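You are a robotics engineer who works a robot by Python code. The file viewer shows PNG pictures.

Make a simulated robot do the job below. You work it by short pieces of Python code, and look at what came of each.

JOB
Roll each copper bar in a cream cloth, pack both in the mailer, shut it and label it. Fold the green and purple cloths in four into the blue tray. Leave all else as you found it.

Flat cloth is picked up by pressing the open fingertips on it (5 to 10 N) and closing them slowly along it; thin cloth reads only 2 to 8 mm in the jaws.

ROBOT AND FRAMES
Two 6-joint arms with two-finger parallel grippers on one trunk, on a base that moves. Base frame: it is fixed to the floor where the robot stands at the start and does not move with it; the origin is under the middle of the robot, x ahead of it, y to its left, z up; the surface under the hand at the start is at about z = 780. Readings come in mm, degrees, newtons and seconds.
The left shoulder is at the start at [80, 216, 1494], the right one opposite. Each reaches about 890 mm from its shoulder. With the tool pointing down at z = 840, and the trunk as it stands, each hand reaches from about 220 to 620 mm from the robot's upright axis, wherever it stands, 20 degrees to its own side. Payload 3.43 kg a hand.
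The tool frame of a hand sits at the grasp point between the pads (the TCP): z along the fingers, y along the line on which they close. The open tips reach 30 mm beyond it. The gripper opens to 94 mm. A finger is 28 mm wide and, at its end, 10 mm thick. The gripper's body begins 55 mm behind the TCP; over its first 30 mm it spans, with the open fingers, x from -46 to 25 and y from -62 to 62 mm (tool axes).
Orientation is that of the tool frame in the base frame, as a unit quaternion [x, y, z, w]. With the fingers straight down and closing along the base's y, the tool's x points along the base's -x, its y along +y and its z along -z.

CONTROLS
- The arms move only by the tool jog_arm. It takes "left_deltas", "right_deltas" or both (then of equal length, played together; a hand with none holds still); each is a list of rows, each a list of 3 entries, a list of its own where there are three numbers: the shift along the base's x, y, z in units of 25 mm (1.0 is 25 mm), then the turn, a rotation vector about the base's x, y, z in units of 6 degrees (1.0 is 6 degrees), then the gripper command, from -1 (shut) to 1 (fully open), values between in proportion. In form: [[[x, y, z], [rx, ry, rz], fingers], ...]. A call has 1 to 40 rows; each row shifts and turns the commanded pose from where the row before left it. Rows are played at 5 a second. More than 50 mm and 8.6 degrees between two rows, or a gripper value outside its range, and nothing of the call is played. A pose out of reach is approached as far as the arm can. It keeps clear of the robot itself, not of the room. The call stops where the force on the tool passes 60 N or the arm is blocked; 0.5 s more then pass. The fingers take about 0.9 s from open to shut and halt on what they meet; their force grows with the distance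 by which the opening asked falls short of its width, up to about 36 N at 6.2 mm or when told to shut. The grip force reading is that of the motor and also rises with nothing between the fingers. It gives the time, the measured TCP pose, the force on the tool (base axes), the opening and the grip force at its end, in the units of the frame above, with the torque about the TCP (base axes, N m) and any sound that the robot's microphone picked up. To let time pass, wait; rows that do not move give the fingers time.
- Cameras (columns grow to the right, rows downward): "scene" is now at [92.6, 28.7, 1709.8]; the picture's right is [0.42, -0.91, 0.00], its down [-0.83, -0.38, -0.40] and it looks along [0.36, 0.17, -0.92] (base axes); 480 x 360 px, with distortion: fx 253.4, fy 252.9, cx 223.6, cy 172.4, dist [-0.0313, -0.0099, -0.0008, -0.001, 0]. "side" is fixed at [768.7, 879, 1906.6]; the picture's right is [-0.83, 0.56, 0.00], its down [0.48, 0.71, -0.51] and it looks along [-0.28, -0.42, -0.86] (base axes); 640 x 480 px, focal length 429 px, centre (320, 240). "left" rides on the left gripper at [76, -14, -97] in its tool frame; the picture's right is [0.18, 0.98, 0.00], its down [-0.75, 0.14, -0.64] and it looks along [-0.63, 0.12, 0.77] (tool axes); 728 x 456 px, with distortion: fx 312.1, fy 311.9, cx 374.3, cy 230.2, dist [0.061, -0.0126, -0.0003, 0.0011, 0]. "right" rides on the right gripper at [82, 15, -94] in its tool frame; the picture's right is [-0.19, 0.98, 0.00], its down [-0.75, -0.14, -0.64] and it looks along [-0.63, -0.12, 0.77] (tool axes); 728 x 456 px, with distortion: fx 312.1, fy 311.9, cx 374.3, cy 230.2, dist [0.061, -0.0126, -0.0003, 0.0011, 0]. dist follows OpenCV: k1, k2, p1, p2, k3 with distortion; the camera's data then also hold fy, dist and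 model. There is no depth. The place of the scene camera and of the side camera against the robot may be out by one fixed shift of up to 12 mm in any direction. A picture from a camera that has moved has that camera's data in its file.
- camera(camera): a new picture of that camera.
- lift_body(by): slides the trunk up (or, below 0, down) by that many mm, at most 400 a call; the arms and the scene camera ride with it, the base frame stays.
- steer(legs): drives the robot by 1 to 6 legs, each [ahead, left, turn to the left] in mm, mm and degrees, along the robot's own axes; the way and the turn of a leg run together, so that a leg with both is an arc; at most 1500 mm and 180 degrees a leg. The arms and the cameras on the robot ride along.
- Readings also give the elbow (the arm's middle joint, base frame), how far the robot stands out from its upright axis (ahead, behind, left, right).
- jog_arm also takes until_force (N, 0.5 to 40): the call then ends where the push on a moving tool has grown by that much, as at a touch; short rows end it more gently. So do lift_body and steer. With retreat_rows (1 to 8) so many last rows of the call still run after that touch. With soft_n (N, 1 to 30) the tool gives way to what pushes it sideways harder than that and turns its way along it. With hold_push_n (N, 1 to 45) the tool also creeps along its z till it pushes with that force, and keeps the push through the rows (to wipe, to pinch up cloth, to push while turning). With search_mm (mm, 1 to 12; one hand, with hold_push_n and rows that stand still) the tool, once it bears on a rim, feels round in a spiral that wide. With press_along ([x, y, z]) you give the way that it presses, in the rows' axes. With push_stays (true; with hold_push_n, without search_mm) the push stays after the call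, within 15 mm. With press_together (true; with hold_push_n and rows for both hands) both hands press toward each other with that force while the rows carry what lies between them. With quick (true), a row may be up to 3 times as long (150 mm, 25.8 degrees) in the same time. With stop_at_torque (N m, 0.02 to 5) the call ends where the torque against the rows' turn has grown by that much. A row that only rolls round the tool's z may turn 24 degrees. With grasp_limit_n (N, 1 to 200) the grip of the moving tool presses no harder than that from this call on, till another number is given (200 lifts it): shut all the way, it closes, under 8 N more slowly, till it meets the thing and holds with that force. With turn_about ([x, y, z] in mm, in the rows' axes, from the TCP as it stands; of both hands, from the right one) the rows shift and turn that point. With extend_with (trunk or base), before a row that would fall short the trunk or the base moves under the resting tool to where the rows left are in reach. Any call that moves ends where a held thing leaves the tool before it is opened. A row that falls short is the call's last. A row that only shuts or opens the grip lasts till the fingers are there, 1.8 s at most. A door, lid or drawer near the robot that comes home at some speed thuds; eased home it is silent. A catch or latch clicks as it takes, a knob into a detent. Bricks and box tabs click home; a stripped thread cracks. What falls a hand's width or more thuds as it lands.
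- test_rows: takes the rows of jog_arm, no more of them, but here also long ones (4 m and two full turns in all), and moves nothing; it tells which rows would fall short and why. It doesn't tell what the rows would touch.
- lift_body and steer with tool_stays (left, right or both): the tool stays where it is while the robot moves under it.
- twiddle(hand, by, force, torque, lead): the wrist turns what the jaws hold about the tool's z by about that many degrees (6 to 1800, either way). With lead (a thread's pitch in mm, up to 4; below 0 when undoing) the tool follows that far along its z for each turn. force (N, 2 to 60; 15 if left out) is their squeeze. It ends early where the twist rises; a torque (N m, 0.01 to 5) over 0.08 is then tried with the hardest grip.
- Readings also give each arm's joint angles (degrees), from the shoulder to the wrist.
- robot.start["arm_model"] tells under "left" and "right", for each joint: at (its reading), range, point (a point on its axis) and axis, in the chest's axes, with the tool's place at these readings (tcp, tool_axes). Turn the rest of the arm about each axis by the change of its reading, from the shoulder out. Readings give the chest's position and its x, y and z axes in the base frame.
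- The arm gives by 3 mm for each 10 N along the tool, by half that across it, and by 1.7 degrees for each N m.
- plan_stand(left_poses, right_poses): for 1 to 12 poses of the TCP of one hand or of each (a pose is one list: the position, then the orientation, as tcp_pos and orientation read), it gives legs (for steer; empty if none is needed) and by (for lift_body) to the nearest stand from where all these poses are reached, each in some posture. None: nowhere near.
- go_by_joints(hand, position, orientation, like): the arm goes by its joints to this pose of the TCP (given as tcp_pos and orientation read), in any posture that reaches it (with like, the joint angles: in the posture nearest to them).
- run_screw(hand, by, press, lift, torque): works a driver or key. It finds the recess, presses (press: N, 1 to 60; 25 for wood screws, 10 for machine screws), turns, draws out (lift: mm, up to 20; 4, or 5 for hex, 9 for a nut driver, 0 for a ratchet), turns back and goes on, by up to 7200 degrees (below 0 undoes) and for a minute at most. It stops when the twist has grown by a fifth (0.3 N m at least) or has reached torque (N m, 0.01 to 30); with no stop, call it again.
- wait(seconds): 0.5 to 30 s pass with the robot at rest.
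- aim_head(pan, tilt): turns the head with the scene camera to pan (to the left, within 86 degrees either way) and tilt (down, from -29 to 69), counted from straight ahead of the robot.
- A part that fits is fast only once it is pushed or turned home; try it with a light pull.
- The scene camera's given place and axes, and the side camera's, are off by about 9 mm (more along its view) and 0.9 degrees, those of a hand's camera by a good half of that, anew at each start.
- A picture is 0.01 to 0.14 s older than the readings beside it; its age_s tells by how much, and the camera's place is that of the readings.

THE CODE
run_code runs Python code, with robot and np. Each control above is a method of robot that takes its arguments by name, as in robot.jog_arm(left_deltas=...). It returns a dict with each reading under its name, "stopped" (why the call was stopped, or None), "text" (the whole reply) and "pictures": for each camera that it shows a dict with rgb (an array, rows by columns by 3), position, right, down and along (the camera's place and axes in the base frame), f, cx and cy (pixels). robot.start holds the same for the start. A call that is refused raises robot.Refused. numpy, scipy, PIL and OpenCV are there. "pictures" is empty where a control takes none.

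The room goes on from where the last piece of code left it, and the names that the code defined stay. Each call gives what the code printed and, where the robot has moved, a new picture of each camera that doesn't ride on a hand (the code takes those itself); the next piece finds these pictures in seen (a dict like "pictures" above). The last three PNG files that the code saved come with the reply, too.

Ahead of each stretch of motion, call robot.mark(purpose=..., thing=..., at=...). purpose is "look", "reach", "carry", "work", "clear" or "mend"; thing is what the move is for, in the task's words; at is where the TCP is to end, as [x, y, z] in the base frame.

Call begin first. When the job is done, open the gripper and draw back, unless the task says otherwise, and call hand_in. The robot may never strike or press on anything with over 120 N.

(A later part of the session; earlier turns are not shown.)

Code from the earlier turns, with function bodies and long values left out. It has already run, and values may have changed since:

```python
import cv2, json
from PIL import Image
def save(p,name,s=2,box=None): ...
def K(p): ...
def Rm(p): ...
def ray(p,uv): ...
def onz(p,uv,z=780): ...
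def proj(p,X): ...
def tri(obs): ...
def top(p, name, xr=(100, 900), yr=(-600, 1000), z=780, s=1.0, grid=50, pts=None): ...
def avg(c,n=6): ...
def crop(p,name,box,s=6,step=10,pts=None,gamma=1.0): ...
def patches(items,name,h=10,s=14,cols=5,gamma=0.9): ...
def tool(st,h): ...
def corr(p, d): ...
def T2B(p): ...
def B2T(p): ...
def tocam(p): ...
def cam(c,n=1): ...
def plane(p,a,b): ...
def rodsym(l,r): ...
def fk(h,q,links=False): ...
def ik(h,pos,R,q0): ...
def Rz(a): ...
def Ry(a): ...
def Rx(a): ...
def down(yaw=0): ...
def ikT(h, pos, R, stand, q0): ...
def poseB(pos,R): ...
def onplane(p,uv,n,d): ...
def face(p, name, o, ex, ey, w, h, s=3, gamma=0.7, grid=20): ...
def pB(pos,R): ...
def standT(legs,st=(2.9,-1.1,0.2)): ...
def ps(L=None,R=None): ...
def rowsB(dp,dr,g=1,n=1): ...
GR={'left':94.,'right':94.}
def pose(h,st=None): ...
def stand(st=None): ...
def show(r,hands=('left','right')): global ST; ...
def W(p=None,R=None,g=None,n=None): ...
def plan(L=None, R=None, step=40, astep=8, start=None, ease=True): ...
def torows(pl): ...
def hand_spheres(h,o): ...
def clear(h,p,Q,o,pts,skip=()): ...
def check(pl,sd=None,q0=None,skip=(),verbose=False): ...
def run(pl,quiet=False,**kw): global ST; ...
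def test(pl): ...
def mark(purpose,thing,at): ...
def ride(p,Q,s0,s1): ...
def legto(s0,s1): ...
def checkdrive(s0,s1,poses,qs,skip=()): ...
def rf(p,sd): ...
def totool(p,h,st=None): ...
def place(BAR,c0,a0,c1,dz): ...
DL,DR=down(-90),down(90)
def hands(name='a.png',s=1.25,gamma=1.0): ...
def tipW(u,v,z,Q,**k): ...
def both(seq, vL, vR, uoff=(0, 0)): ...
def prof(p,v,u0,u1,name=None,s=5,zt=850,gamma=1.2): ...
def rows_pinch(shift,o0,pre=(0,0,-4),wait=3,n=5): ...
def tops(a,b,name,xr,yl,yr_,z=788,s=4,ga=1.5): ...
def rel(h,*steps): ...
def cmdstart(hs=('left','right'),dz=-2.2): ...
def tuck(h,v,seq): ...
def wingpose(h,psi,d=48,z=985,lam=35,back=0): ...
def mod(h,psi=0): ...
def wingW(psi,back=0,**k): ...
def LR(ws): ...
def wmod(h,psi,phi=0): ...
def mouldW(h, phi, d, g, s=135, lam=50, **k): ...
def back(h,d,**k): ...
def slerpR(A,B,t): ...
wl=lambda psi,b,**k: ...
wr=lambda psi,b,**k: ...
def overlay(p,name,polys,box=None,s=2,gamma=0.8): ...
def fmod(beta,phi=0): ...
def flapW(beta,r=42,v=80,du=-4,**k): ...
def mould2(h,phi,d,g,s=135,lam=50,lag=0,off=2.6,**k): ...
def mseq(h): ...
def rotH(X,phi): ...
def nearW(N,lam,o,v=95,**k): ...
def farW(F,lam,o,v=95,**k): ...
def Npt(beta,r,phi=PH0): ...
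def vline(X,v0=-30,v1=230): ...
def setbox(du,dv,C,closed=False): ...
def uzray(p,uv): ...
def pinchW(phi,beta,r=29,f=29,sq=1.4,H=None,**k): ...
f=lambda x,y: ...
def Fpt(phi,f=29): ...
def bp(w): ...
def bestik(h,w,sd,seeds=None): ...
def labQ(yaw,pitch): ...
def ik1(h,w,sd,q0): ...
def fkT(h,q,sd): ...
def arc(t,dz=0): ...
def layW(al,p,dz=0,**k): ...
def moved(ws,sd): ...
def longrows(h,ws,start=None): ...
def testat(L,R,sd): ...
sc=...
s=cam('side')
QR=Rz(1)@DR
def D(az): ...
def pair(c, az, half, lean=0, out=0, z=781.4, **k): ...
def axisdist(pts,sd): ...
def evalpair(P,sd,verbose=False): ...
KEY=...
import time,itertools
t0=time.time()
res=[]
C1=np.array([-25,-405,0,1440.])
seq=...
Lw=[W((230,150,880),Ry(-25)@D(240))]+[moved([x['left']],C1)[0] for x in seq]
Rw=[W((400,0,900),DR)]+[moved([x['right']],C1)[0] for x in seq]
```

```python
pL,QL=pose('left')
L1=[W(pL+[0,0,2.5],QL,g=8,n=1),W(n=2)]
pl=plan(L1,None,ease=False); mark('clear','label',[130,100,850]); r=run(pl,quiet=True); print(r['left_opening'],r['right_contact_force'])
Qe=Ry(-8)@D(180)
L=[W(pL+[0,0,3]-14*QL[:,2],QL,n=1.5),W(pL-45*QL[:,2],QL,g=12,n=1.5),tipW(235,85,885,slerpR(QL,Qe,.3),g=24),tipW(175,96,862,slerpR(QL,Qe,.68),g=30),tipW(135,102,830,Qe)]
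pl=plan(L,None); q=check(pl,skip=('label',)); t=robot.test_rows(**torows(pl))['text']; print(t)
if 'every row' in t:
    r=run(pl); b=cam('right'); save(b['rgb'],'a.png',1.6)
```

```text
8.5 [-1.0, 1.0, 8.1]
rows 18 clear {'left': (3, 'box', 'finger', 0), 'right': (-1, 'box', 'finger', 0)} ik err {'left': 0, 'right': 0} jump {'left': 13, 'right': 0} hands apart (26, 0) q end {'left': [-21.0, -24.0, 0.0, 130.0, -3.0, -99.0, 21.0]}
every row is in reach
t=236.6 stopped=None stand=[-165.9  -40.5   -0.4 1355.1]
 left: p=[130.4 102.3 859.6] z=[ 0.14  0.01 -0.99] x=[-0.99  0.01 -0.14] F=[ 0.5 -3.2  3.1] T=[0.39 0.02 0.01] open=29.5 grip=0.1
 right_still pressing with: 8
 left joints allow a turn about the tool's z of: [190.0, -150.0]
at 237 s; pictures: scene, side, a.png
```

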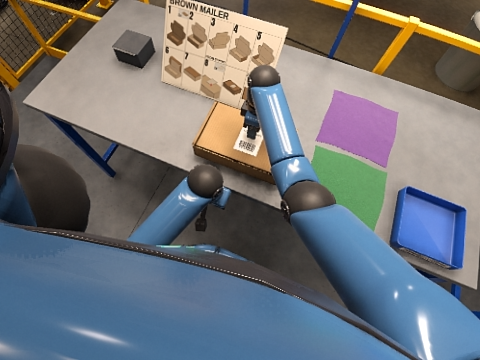

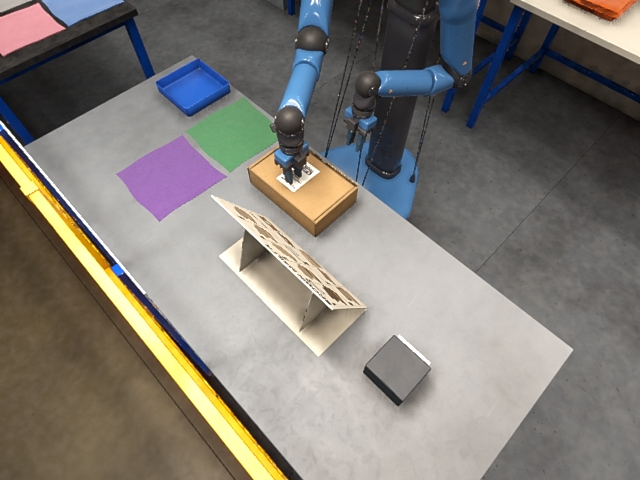

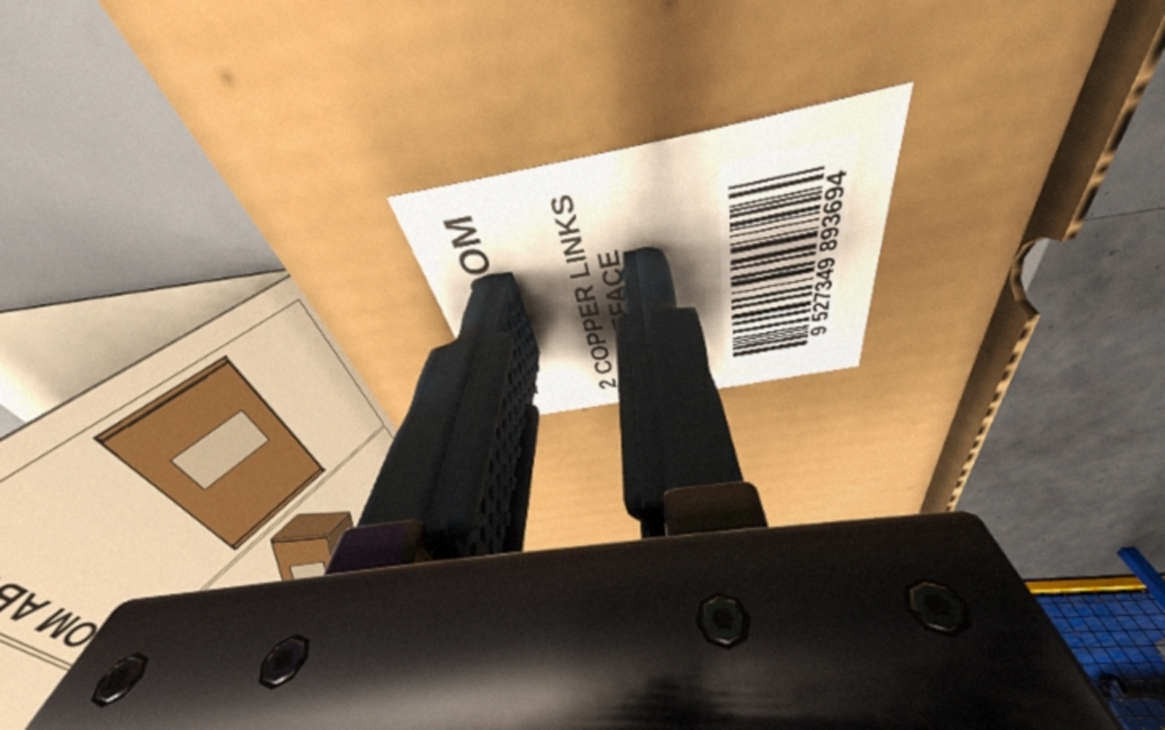

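```python
R=[tipW(383,77,867,QR,n=1),tipW(352,76.5,867,QR,n=1.3),tipW(347.5,76.5,860.5,QR,n=1.2)]
pl=plan(None,R,start=cmdstart(('right',),dz=-2.4)); mark('work','label',R[-1]['p']); r=run(pl)
g=26/47-1; z3=[0,0,0]; rk=(T2B([0,-2.0,0])/6).tolist()
r=robot.jog_arm(right_deltas=[[[0,0,-2/25],z3,g]]+[[z3,z3,g]]*3+[[z3,rk,g]]*2+[[z3,z3,g]]*3,hold_push_n=10,turn_about=[0,0,-30]); show(r,['right'])
b=cam('right'); save(b['rgb'],'a.png',1.6)
```

```text
t=238.4 stopped=None stand=[-164.9  -40.2   -0.4 1355.1]
 right: p=[347.5  76.1 889.8] z=[-0.01  0.   -1.  ] x=[ 0.01 -1.   -0.  ] F=[2.2 2.6 3.2] T=[-0.41 -0.08  0.06] open=27.4 grip=1.0
 right joints allow a turn about the tool's z of: [220.0, -110.0]
t=240.6 stopped=None stand=[-165.8  -40.7   -0.4 1355.1]
 right: p=[345.7  76.4 889.4] z=[ 0.05  0.   -1.  ] x=[ 0.02 -1.   -0.  ] F=[ 0.7 -0.7 10.2] T=[-0.38  0.15  0.01] open=27.2 grip=0.0
 left_mean force: [0.27, -5.04, 2.71]
 right_mean force: [1.82, -0.06, 9.75]
 right joints allow a turn about the tool's z of: [220.0, -120.0]
at 241 s; pictures: scene, side, a.png
```

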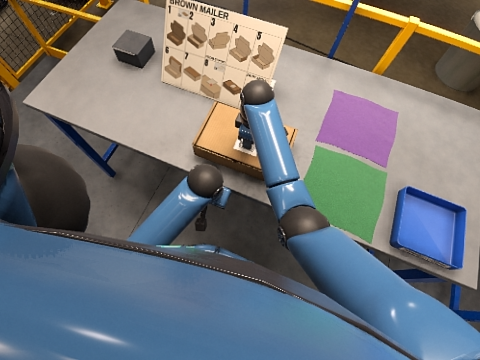

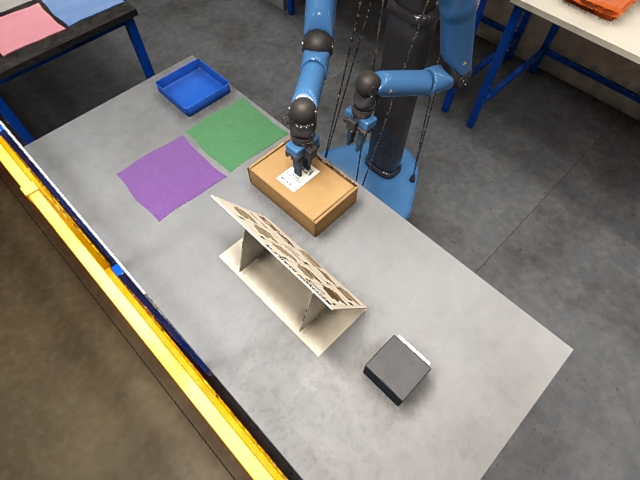

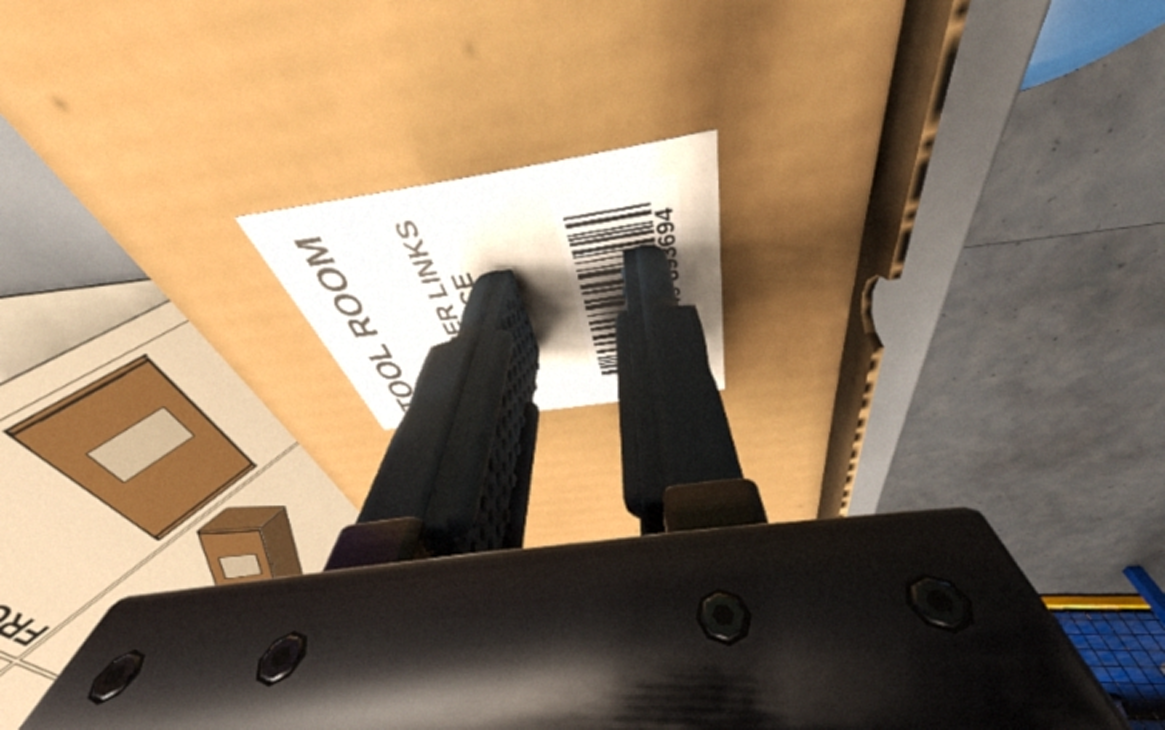

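```python
R=[tipW(346,77,874,Ry(-3)@QR,n=1),tipW(335,85,888,Ry(-5)@D(-50),g=30),tipW(318,100,888,Ry(-5)@D(0))]
pl=plan(None,R,start=cmdstart(('right',),dz=-2.8)); q=check(pl,skip=('label',)); t=robot.test_rows(**torows(pl))['text']; print(t)
s1=np.r_[stand()[:3],1440]
for h in ('left','right'):
    p_,Q_=(R[-1]['p'],R[-1]['R']) if h=='right' else pose('left'); q[h]=ikT(h,p_,Q_,s1,q[h])[0]
checkdrive(s1,C1,{'left':pose('left'),'right':(R[-1]['p'],R[-1]['R'])},q,skip=('label',))
if 'every row' in t:
    mark('clear','label',R[-1]['p']); r=run(pl)
    mark('reach','green cloth',[450,-263,811]); show(robot.lift_body(by=1440-stand()[3],tool_stays='both'))
    s=cam('side'); sc=cam('scene')
    im1=top(sc,None,(190,790),(-680,-80),z=781.2,s=1.6,grid=50); im2=top(s,None,(190,790),(-680,-80),z=781.2,s=1.6,grid=50)
    Image.fromarray(np.hstack([im1,im2])).save('a.png'); sc_flat=sc; s_flat=s
```

```text
rows 15 clear {'left': (124, 'box', 'hand', 0), 'right': (-5, 'box', 'finger', 0)} ik err {'left': 0, 'right': 0} jump {'left': 0, 'right': 7} hands apart (56, 15) q end {'right': [-43.0, 30.0, 0.0, 78.0, -3.0, -104.0, -138.0]}
every row is in reach
leg [ 142.  -363.8    0.4] {'left': (53, 'box', 'finger', np.float64(0.54)), 'right': (26, 'box', 'finger', np.float64(0.0))}
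t=246.6 stopped=None stand=[-164.6  -40.2   -0.4 1355. ]
 right: p=[315.1 100.2 914.7] z=[ 0.09  0.   -1.  ] x=[ 1.   -0.    0.09] F=[ 1.8  1.9 -1.6] T=[-0.49  0.15 -0.15] open=30.2 grip=0.0
 right joints allow a turn about the tool's z of: [310.0, -30.0]
t=248.6 stopped=None stand=[-164.6  -40.2   -0.4 1437.8]
 left: p=[131.9 102.7 858.9] z=[ 0.14  0.   -0.99] x=[-0.99  0.01 -0.14] F=[ 1.5 -2.7  2.7] T=[ 0.26  0.07 -0.05] open=29.5 grip=0.1
 right: p=[314.7 100.  914.3] z=[ 0.09  0.   -1.  ] x=[ 1.   -0.    0.09] F=[ 1.4 -0.1 -0.8] T=[-0.16  0.22 -0.18] open=30.2 grip=0.0
Traceback (most recent call last):
  File "code133", line 12, in <module>
    im1=top(sc,None,(190,790),(-680,-80),z=781.2,s=1.6,grid=50); im2=top(s,None,(190,790),(-680,-80),z=781.2,s=1.6,grid=50)
  File "code2", line 34, in top
    uv=proj(p,np.c_[X.ravel(),Y.ravel(),np.full(X.size,z)]).reshape(X.shape+(2,)).astype(np.float32)
       ~~~~^^^^^^^^^^^^^^^^^^^^^^^^^^^^^^^^^^^^^^^^^^^^^^^^
  File "code2", line 18, in proj
    k1,k2,p1,p2,k3=D(p); r2=x*x+y*y
                   ~^^^
  File "code127", line 2, in D
    def D(az): return Rz(az-90)@DL
                         ~~^~~
TypeError: unsupported operand type(s) for -: 'dict' and 'int'
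at 249 s; pictures: scene, side
```

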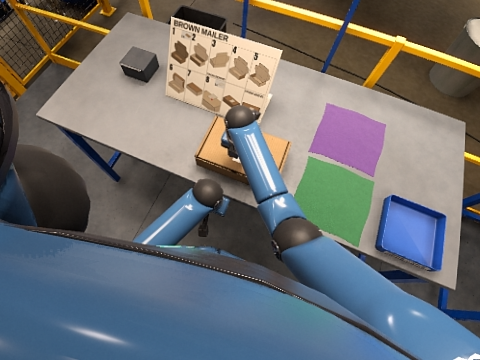

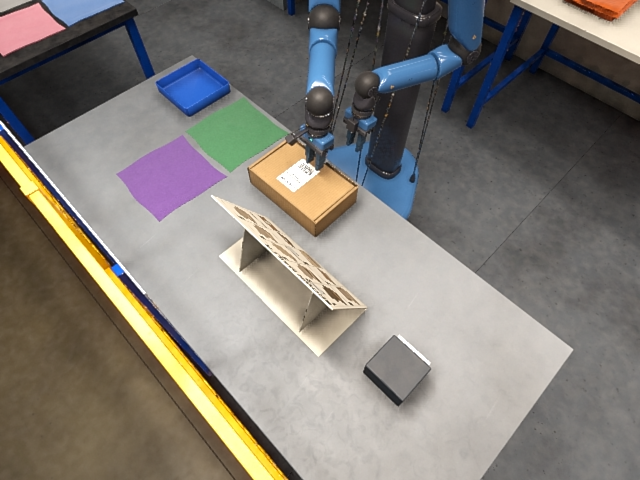

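```python
import linecache
DA=D
src=''.join(linecache.getlines('code2')); ln=[l for l in src.splitlines() if l.startswith('def D(') or l.startswith('D=')]; print(ln)
exec(ln[0])
im1=top(sc,None,(190,790),(-680,-80),z=781.2,s=1.6,grid=50); im2=top(s,None,(190,790),(-680,-80),z=781.2,s=1.6,grid=50)
Image.fromarray(np.hstack([im1,im2])).save('a.png'); sc_flat=sc; s_flat=s
top(s,'b.png',(240,500),(-90,290),z=860,s=2.5,grid=20)
```

```text
["def D(p): return np.array(p.get('dist',np.zeros(5)),float)"]
at 249 s; pictures: a.png, b.png
```

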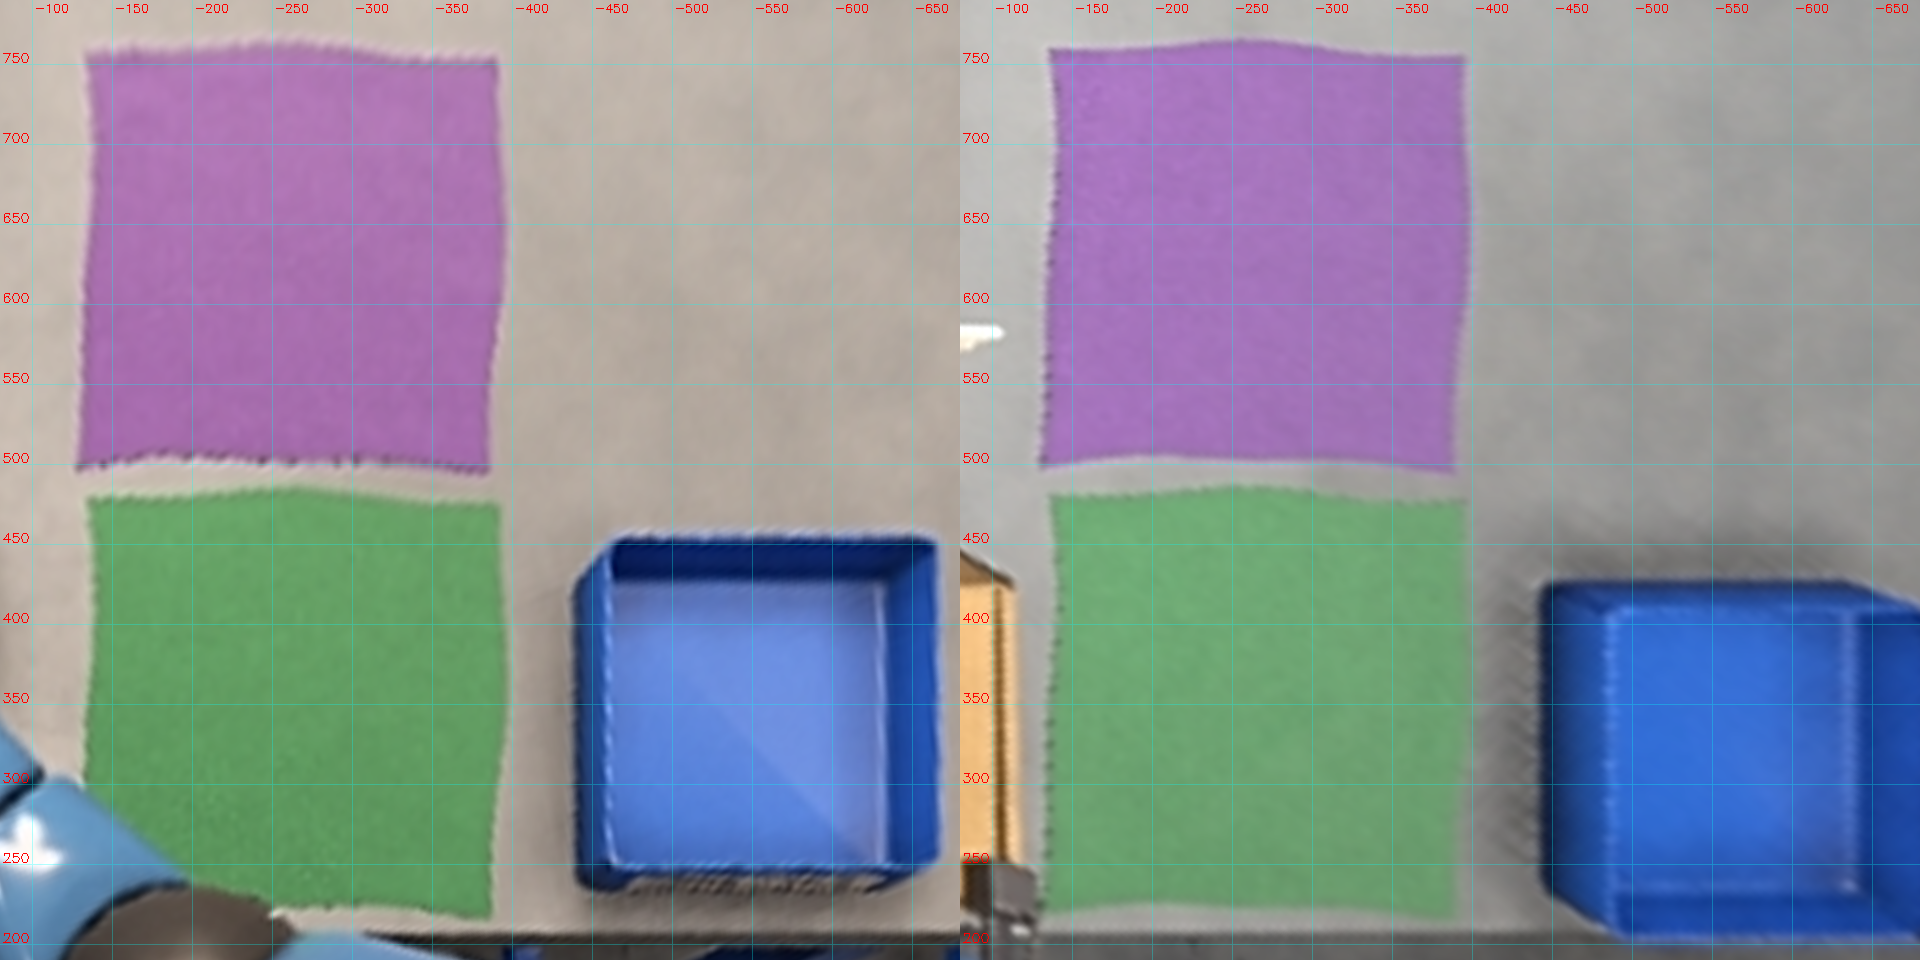

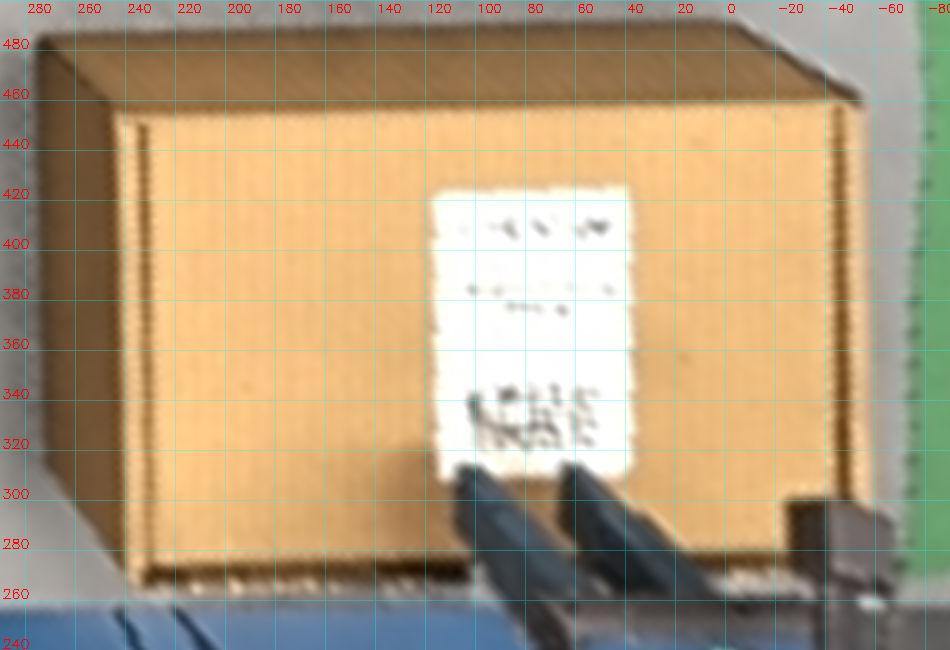

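```python
show(robot.steer(legs=[legto(stand(),C1)]))
a,b=hands('a.png',1.1,0.9); sc=cam('scene')
top(sc,'b.png',(190,790),(-680,-80),z=781.2,s=1.6,grid=50)
```

```text
t=254.4 stopped=None stand=[ -22.2 -404.7    0.5 1437.8]
 left: p=[ 271.8 -256.8  859.4] z=[ 0.14  0.01 -0.99] x=[-0.99 -0.01 -0.14] F=[ 1.3 -5.9  3.5] T=[ 0.65  0.18 -0.03] open=29.5 grip=0.0
 right: p=[ 454.9 -257.1  915.2] z=[ 0.09  0.   -1.  ] x=[1.   0.01 0.09] F=[ 1.9  3.3 -1. ] T=[-0.74  0.3  -0.17] open=30.2 grip=0.0
at 254 s; pictures: scene, side, a.png, b.png
```

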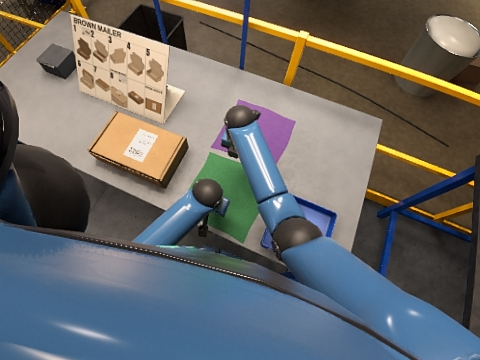

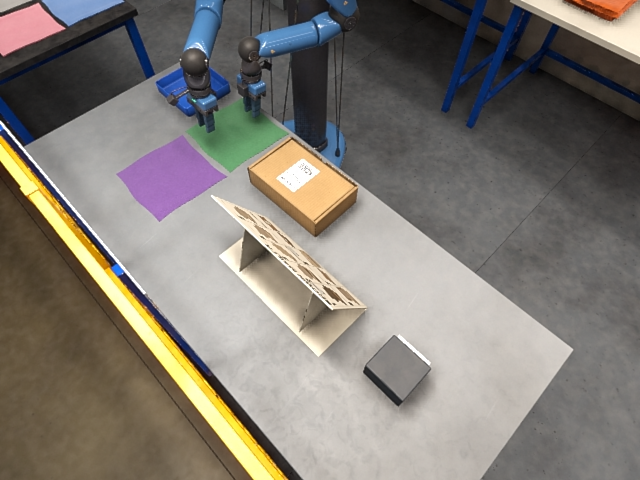

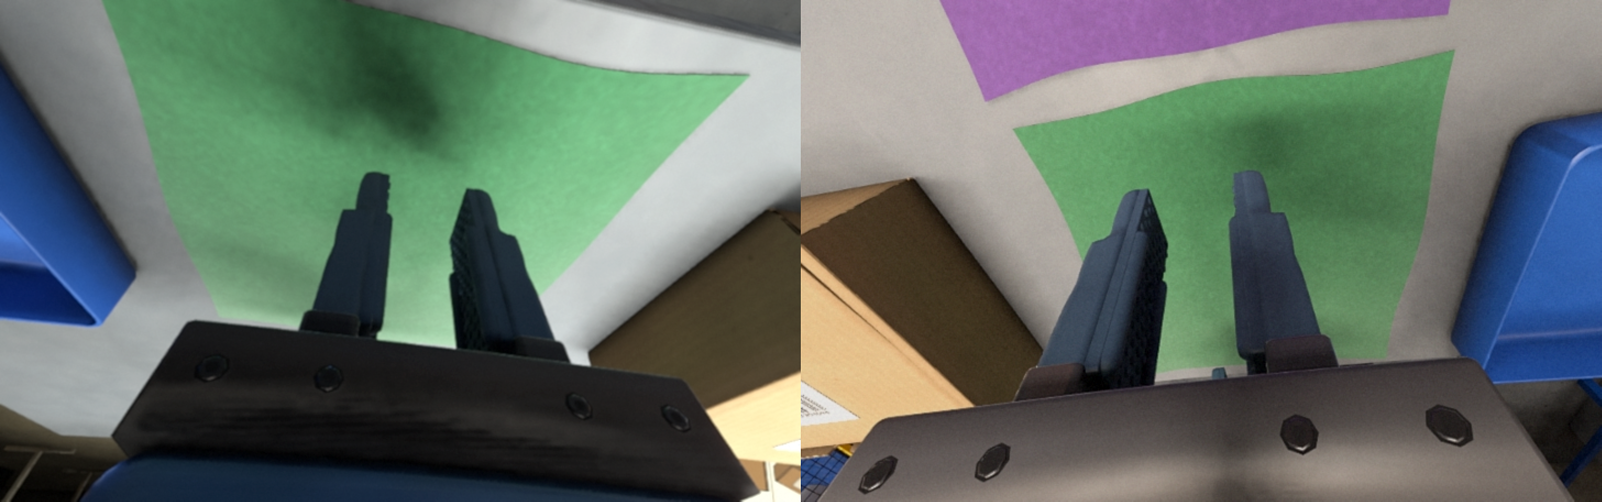

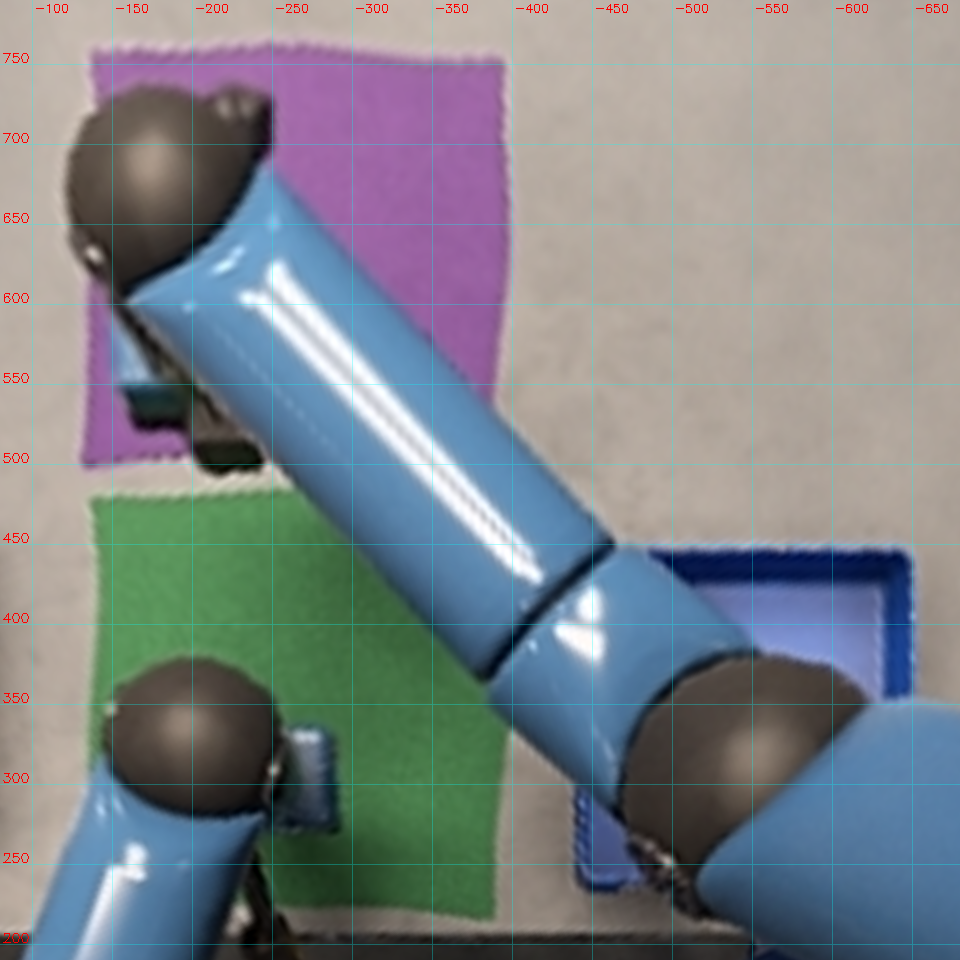

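```python
def cmask(im,col):
    f=im.astype(float)+1; R_,G_,B_=f[...,0],f[...,1],f[...,2]
    if col=='green': return (G_>1.13*R_)&(G_>1.13*B_)&(G_>35)
    return (R_>1.15*G_)&(B_>1.2*G_)&(R_>40)
def edges(p,col,us=(),vs=(),z=781.2,xr=(190,790),yr=(-680,-80)):
    im=top(p,None,xr,yr,z=z,s=2,grid=0); m=cmask(im,col); m=cv2.morphologyEx(m.astype(np.uint8),cv2.MORPH_OPEN,np.ones((3,3))).astype(bool)
    for u in us:
        i=np.where(m[int((xr[1]-u)*2)])[0]
        if len(i): print('  u',u,'v',yr[1]-i[0]/2,yr[1]-i[-1]/2,'mid',yr[1]-(i[0]+i[-1])/4,'w',(i[-1]-i[0])/2)
    for v in vs:
        i=np.where(m[:,int((yr[1]-v)*2)])[0]
        if len(i): print('  v',v,'u',xr[1]-i[0]/2,xr[1]-i[-1]/2,'mid',xr[1]-(i[0]+i[-1])/4,'w',(i[-1]-i[0])/2)
for nm,p in (('L',a),('R',b),('side',s_flat)):
    print(nm); edges(p,'green',us=(232,252,300,350,400,450,470),vs=(-150,-200,-262,-320,-375))
tops(a,b,'a.png',(190,520),(-420,-100),(-420,-100),z=781.2,s=2.5,ga=1)
```

```text
L
  u 232 v -132.5 -343.5 mid -238.0 w 211.0
  u 252 v -134.5 -387.0 mid -260.75 w 252.5
  u 300 v -136.0 -392.0 mid -264.0 w 256.0
  u 350 v -138.0 -397.5 mid -267.75 w 259.5
  u 400 v -205.5 -396.0 mid -300.75 w 190.5
  u 450 v -188.5 -393.5 mid -291.0 w 205.0
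  u 470 v -181.5 -392.5 mid -287.0 w 211.0
  v -150 u 373.5 221.0 mid 297.25 w 152.5
  v -200 u 475.5 225.5 mid 350.5 w 250.0
  v -262 u 368.0 222.5 mid 295.25 w 145.5
  v -320 u 447.0 227.0 mid 337.0 w 220.0
  v -375 u 470.0 239.5 mid 354.75 w 230.5
R
  u 232 v -160.5 -387.5 mid -274.0 w 227.0
  u 252 v -168.0 -388.0 mid -278.0 w 220.0
  u 300 v -185.5 -393.0 mid -289.25 w 207.5
  u 350 v -199.0 -399.0 mid -299.0 w 200.0
  u 400 v -141.0 -397.5 mid -269.25 w 256.5
  u 450 v -140.0 -395.0 mid -267.5 w 255.0
  u 470 v -138.0 -395.0 mid -266.5 w 257.0
  v -150 u 479.0 387.0 mid 433.0 w 92.0
  v -200 u 480.0 226.5 mid 353.25 w 253.5
  v -262 u 485.0 392.5 mid 438.75 w 92.5
  v -320 u 478.0 292.0 mid 385.0 w 186.0
  v -375 u 475.0 216.0 mid 345.5 w 259.0
side
  u 232 v -131.5 -391.0 mid -261.25 w 259.5
  u 252 v -132.5 -391.5 mid -262.0 w 259.0
  u 300 v -133.5 -395.5 mid -264.5 w 262.0
  u 350 v -135.0 -401.5 mid -268.25 w 266.5
  u 400 v -139.0 -399.5 mid -269.25 w 260.5
  u 450 v -139.0 -397.0 mid -268.0 w 258.0
  u 470 v -136.5 -396.5 mid -266.5 w 260.0
  v -150 u 481.0 220.0 mid 350.5 w 261.0
  v -200 u 482.5 225.0 mid 353.75 w 257.5
  v -262 u 487.0 222.0 mid 354.5 w 265.0
  v -320 u 480.5 221.5 mid 351.0 w 259.0
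  v -375 u 477.5 215.0 mid 346.25 w 262.5
at 254 s; pictures: a.png
```

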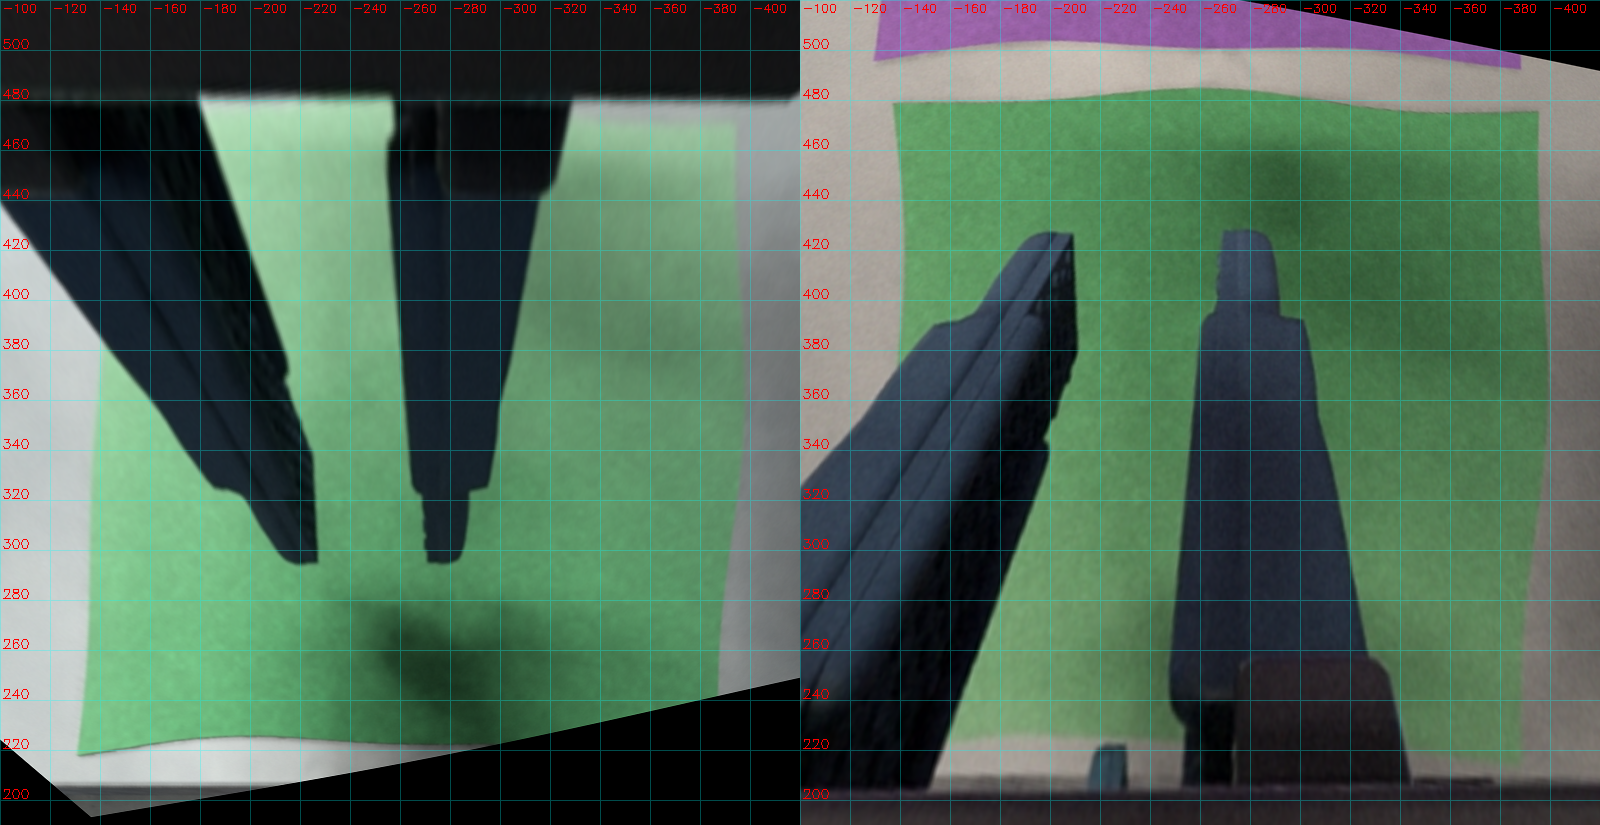

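```python
P=pair((352.5,-264.2),178.5,100.5,z=785.6,g=30)
P1=pair((354,-263),179,99,z=800)
pl=plan([P1['left'],P['left']],[P1['right'],P['right']],step=32); q=check(pl); t=robot.test_rows(**torows(pl))['text']; print(t)
if 'every row' in t:
    mark('reach','green cloth',P['right']['p']); r=run(pl)
    r=robot.jog_arm(left_deltas=rows_pinch((0,0,0),30),right_deltas=rows_pinch((0,0,0),30),hold_push_n=8); GR.update(left=0,right=0); show(r)
    a,b=hands('a.png',1.1,0.9)
```

```text
rows 6 clear {'left': (87, 'table', 'hand', 6), 'right': (87, 'table', 'hand', 6)} ik err {'left': 0, 'right': 0} jump {'left': 2, 'right': 8} hands apart (62, 3) q end {'left': [-21.0, -22.0, 0.0, 107.0, 0.0, -84.0, 19.0], 'right': [-41.0, 37.0, 0.0, 32.0, 0.0, -69.0, -137.0]}
every row is in reach
t=256.6 stopped=None stand=[ -22.8 -402.7    0.5 1437.8]
 left: p=[ 250.8 -260.6  816.4] z=[ 0.01 -0.   -1.  ] x=[-1.    0.03 -0.01] F=[ 2.6 -2.   3. ] T=[ 0.15  0.2  -0.1 ] open=29.5 grip=0.1
 right: p=[ 452.3 -265.5  815.7] z=[-0. -0. -1.] x=[ 1.   -0.02 -0.  ] F=[ 1.8  2.8 -0.5] T=[-0.75  0.24 -0.24] open=30.2 grip=0.1
 left joints allow a turn about the tool's z of: [190.0, -150.0]
 right joints allow a turn about the tool's z of: [310.0, -30.0]
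t=262.2 stopped=None stand=[ -24.3 -403.5    0.5 1437.8]
 left: p=[ 250.7 -261.2  811.7] z=[ 0. -0. -1.] x=[-1.    0.03 -0.  ] F=[ 3.5 -3.8  8.1] T=[ 0.49  0.23 -0.05] open=0.0 grip=22.8
 right: p=[ 454.  -264.2  811.7] z=[ 0. -0. -1.] x=[ 1.   -0.03  0.  ] F=[-0.3  0.8  8.4] T=[-0.38  0.   -0.34] open=1.8 grip=36.3
 left_mean force: [2.95, -3.46, 7.37]
 right_mean force: [0.3, 1.39, 8.24]
 left joints allow a turn about the tool's z of: [190.0, -150.0]
 right joints allow a turn about the tool's z of: [310.0, -30.0]
at 262 s; pictures: scene, side, a.png
```

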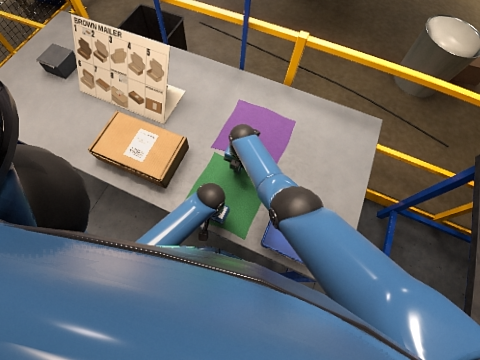

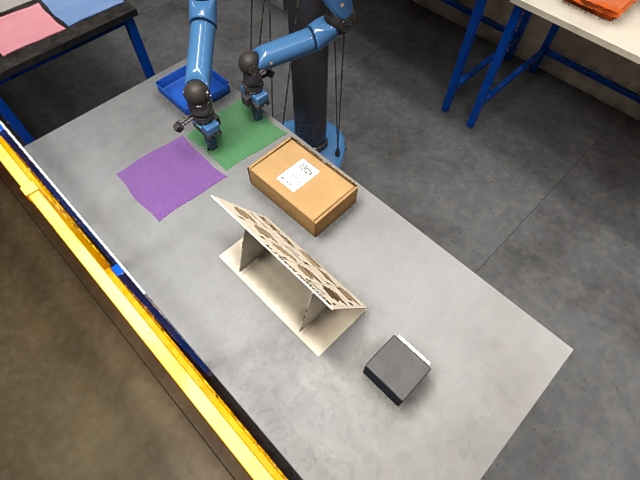

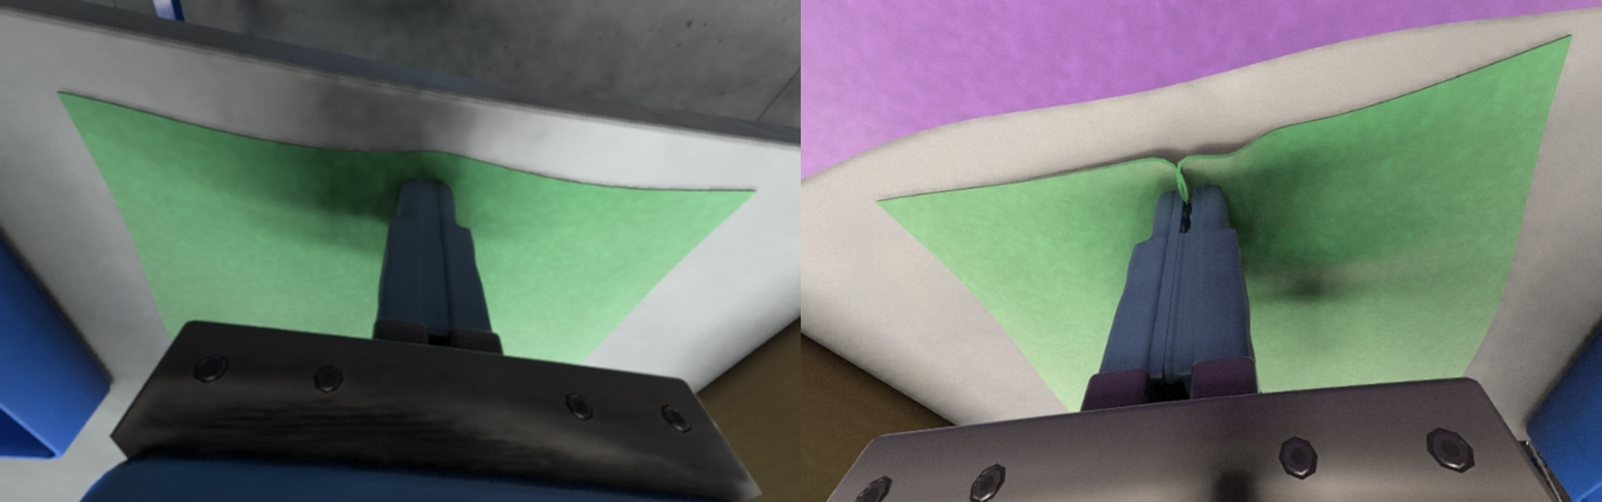

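```python
X=onz(a,np.array([(58,92),(755,191)])/1.1-.5,781.2); print(X.round(1),X.mean(0))
X=onz(b,np.array([(877-801,200),(1571-801,36)])/1.1-.5,781.2); print(X.round(1),X.mean(0))
edges(a,'green',us=(232,245,252)); tops(a,b,'a.png',(190,520),(-420,-100),(-420,-100),z=781.2,s=2.5,ga=1)
```

```text
[[ 226.1 -385.4  781.2]
 [ 223.1 -136.9  781.2]] [ 224.58 -261.15  781.2 ]
[[ 485.  -153.3  781.2]
 [ 488.2 -373.8  781.2]] [ 486.6  -263.51  781.2 ]
  u 232 v -137.5 -385.5 mid -261.5 w 248.0
  u 245 v -139.5 -384.5 mid -262.0 w 245.0
  u 252 v -140.0 -384.5 mid -262.25 w 244.5
at 262 s; pictures: a.png
```

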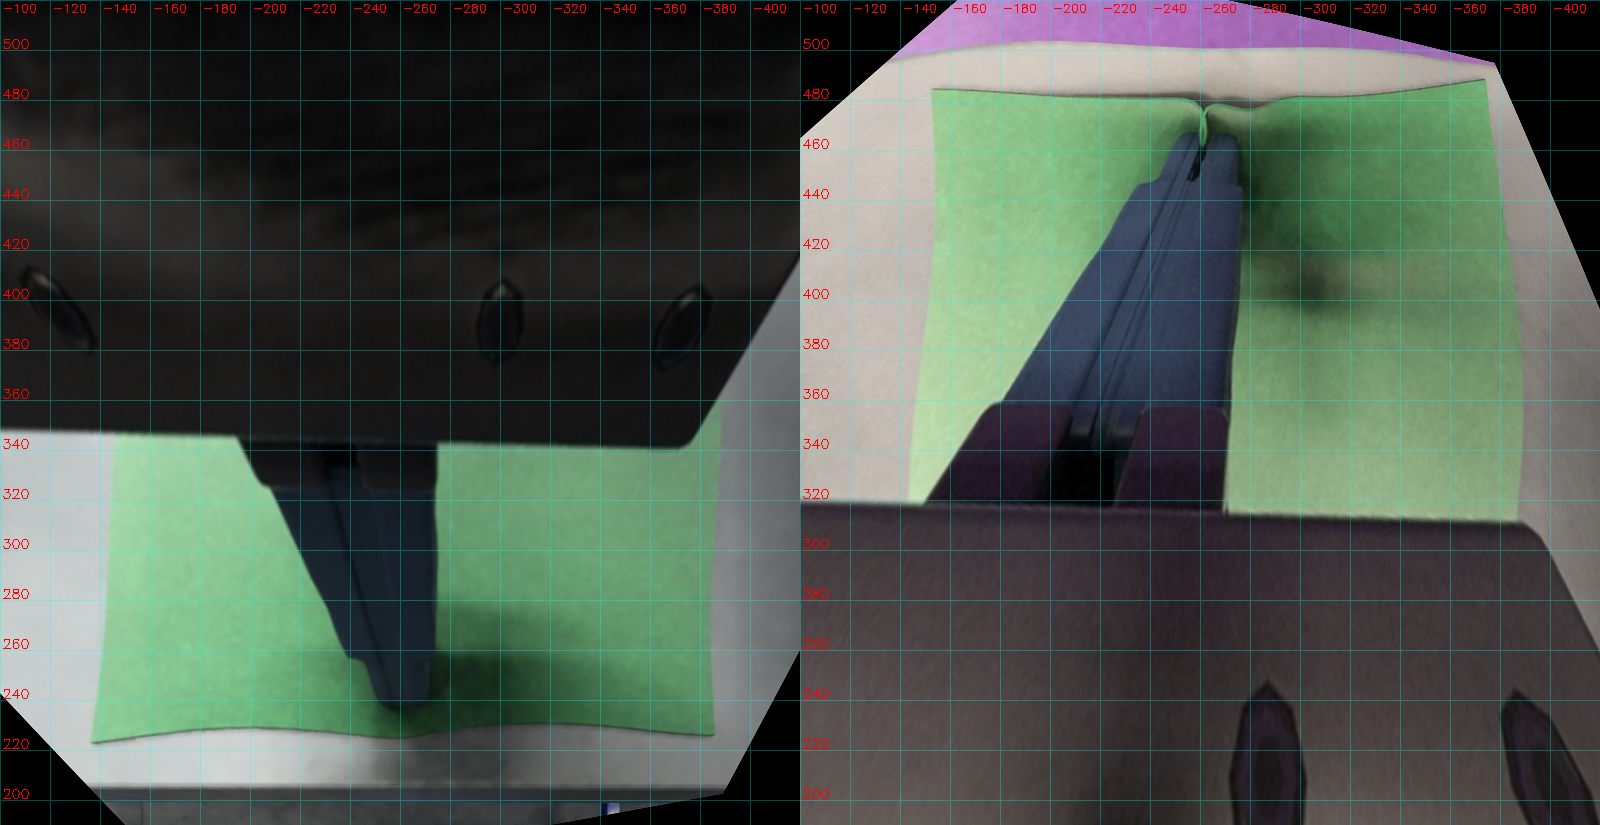

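```python
mark('mend','green cloth',P['left']['p'])
Pl=P['left']; 
pl=plan([W(Pl['p']+[0,0,2],Pl['R'],g=0,n=1),W(g=36,n=1),W(n=2)],None,ease=False); r=run(pl)
a=cam('left'); edges(a,'green',us=(232,245,252)); save(a['rgb'],'a.png',1.3)
```

```text
t=264.1 stopped=None stand=[ -24.2 -403.3    0.5 1437.8]
 left: p=[ 251.7 -261.6  815.5] z=[ 0.    0.01 -1.  ] x=[-1.    0.03 -0.  ] F=[ 0.7 -3.1  2. ] T=[ 0.43 -0.02 -0.1 ] open=36.0 grip=0.1
 left_mean force: [1.05, -3.46, 2.43]
 right_mean force: [-0.45, 0.71, 8.71]
 left joints allow a turn about the tool's z of: [190.0, -150.0]
  u 232 v -132.5 -386.0 mid -259.25 w 253.5
  u 245 v -134.5 -385.5 mid -260.0 w 251.0
  u 252 v -135.5 -385.0 mid -260.25 w 249.5
at 264 s; pictures: scene, side, a.png
```

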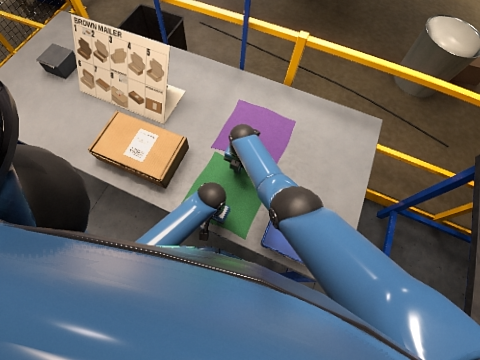

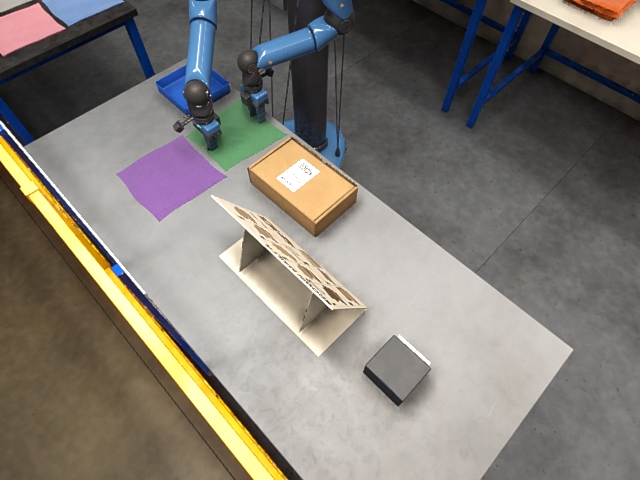

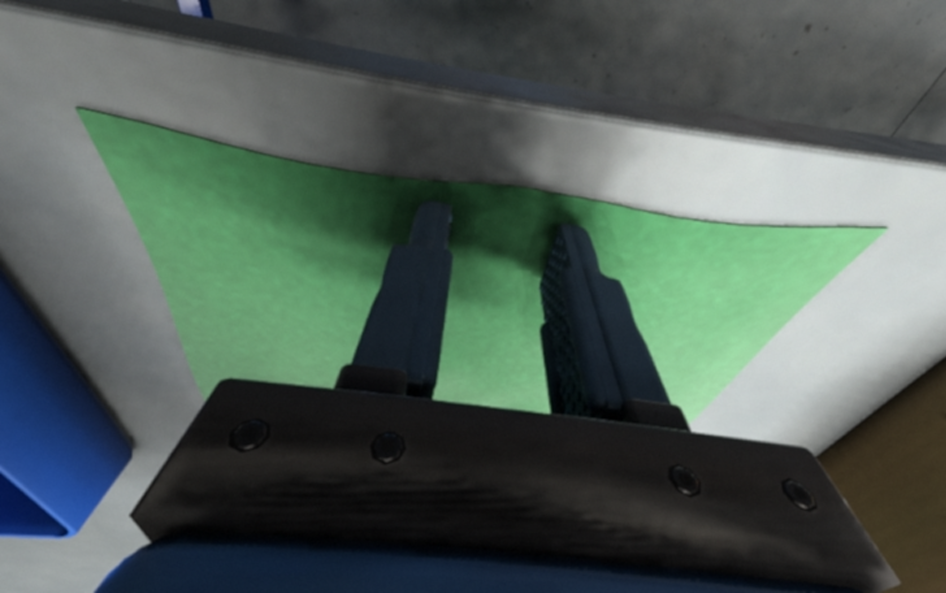

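```python
r=robot.jog_arm(left_deltas=rows_pinch((0,0,0),36,pre=(0,1.3,-4.5),n=7),hold_push_n=11.5); GR.update(left=0); show(r)
a,b=hands('a.png',1.1,0.9)
```

```text
t=268.7 stopped=None stand=[ -24.5 -403.4    0.5 1437.8]
 left: p=[ 253.6 -260.7  811.6] z=[ 0.  0. -1.] x=[-1.    0.02 -0.  ] F=[-1.1 -3.1 11.6] T=[ 0.33 -0.07 -0.1 ] open=2.4 grip=36.2
 right: p=[ 454.  -264.2  811.7] z=[ 0. -0. -1.] x=[ 1.   -0.03  0.  ] F=[1.  1.5 7.7] T=[-0.34 -0.02 -0.38] open=1.8 grip=36.1
 left_mean force: [0.78, -3.57, 11.39]
 right_mean force: [0.79, 1.65, 7.76]
 left joints allow a turn about the tool's z of: [190.0, -150.0]
at 269 s; pictures: scene, side, a.png
```

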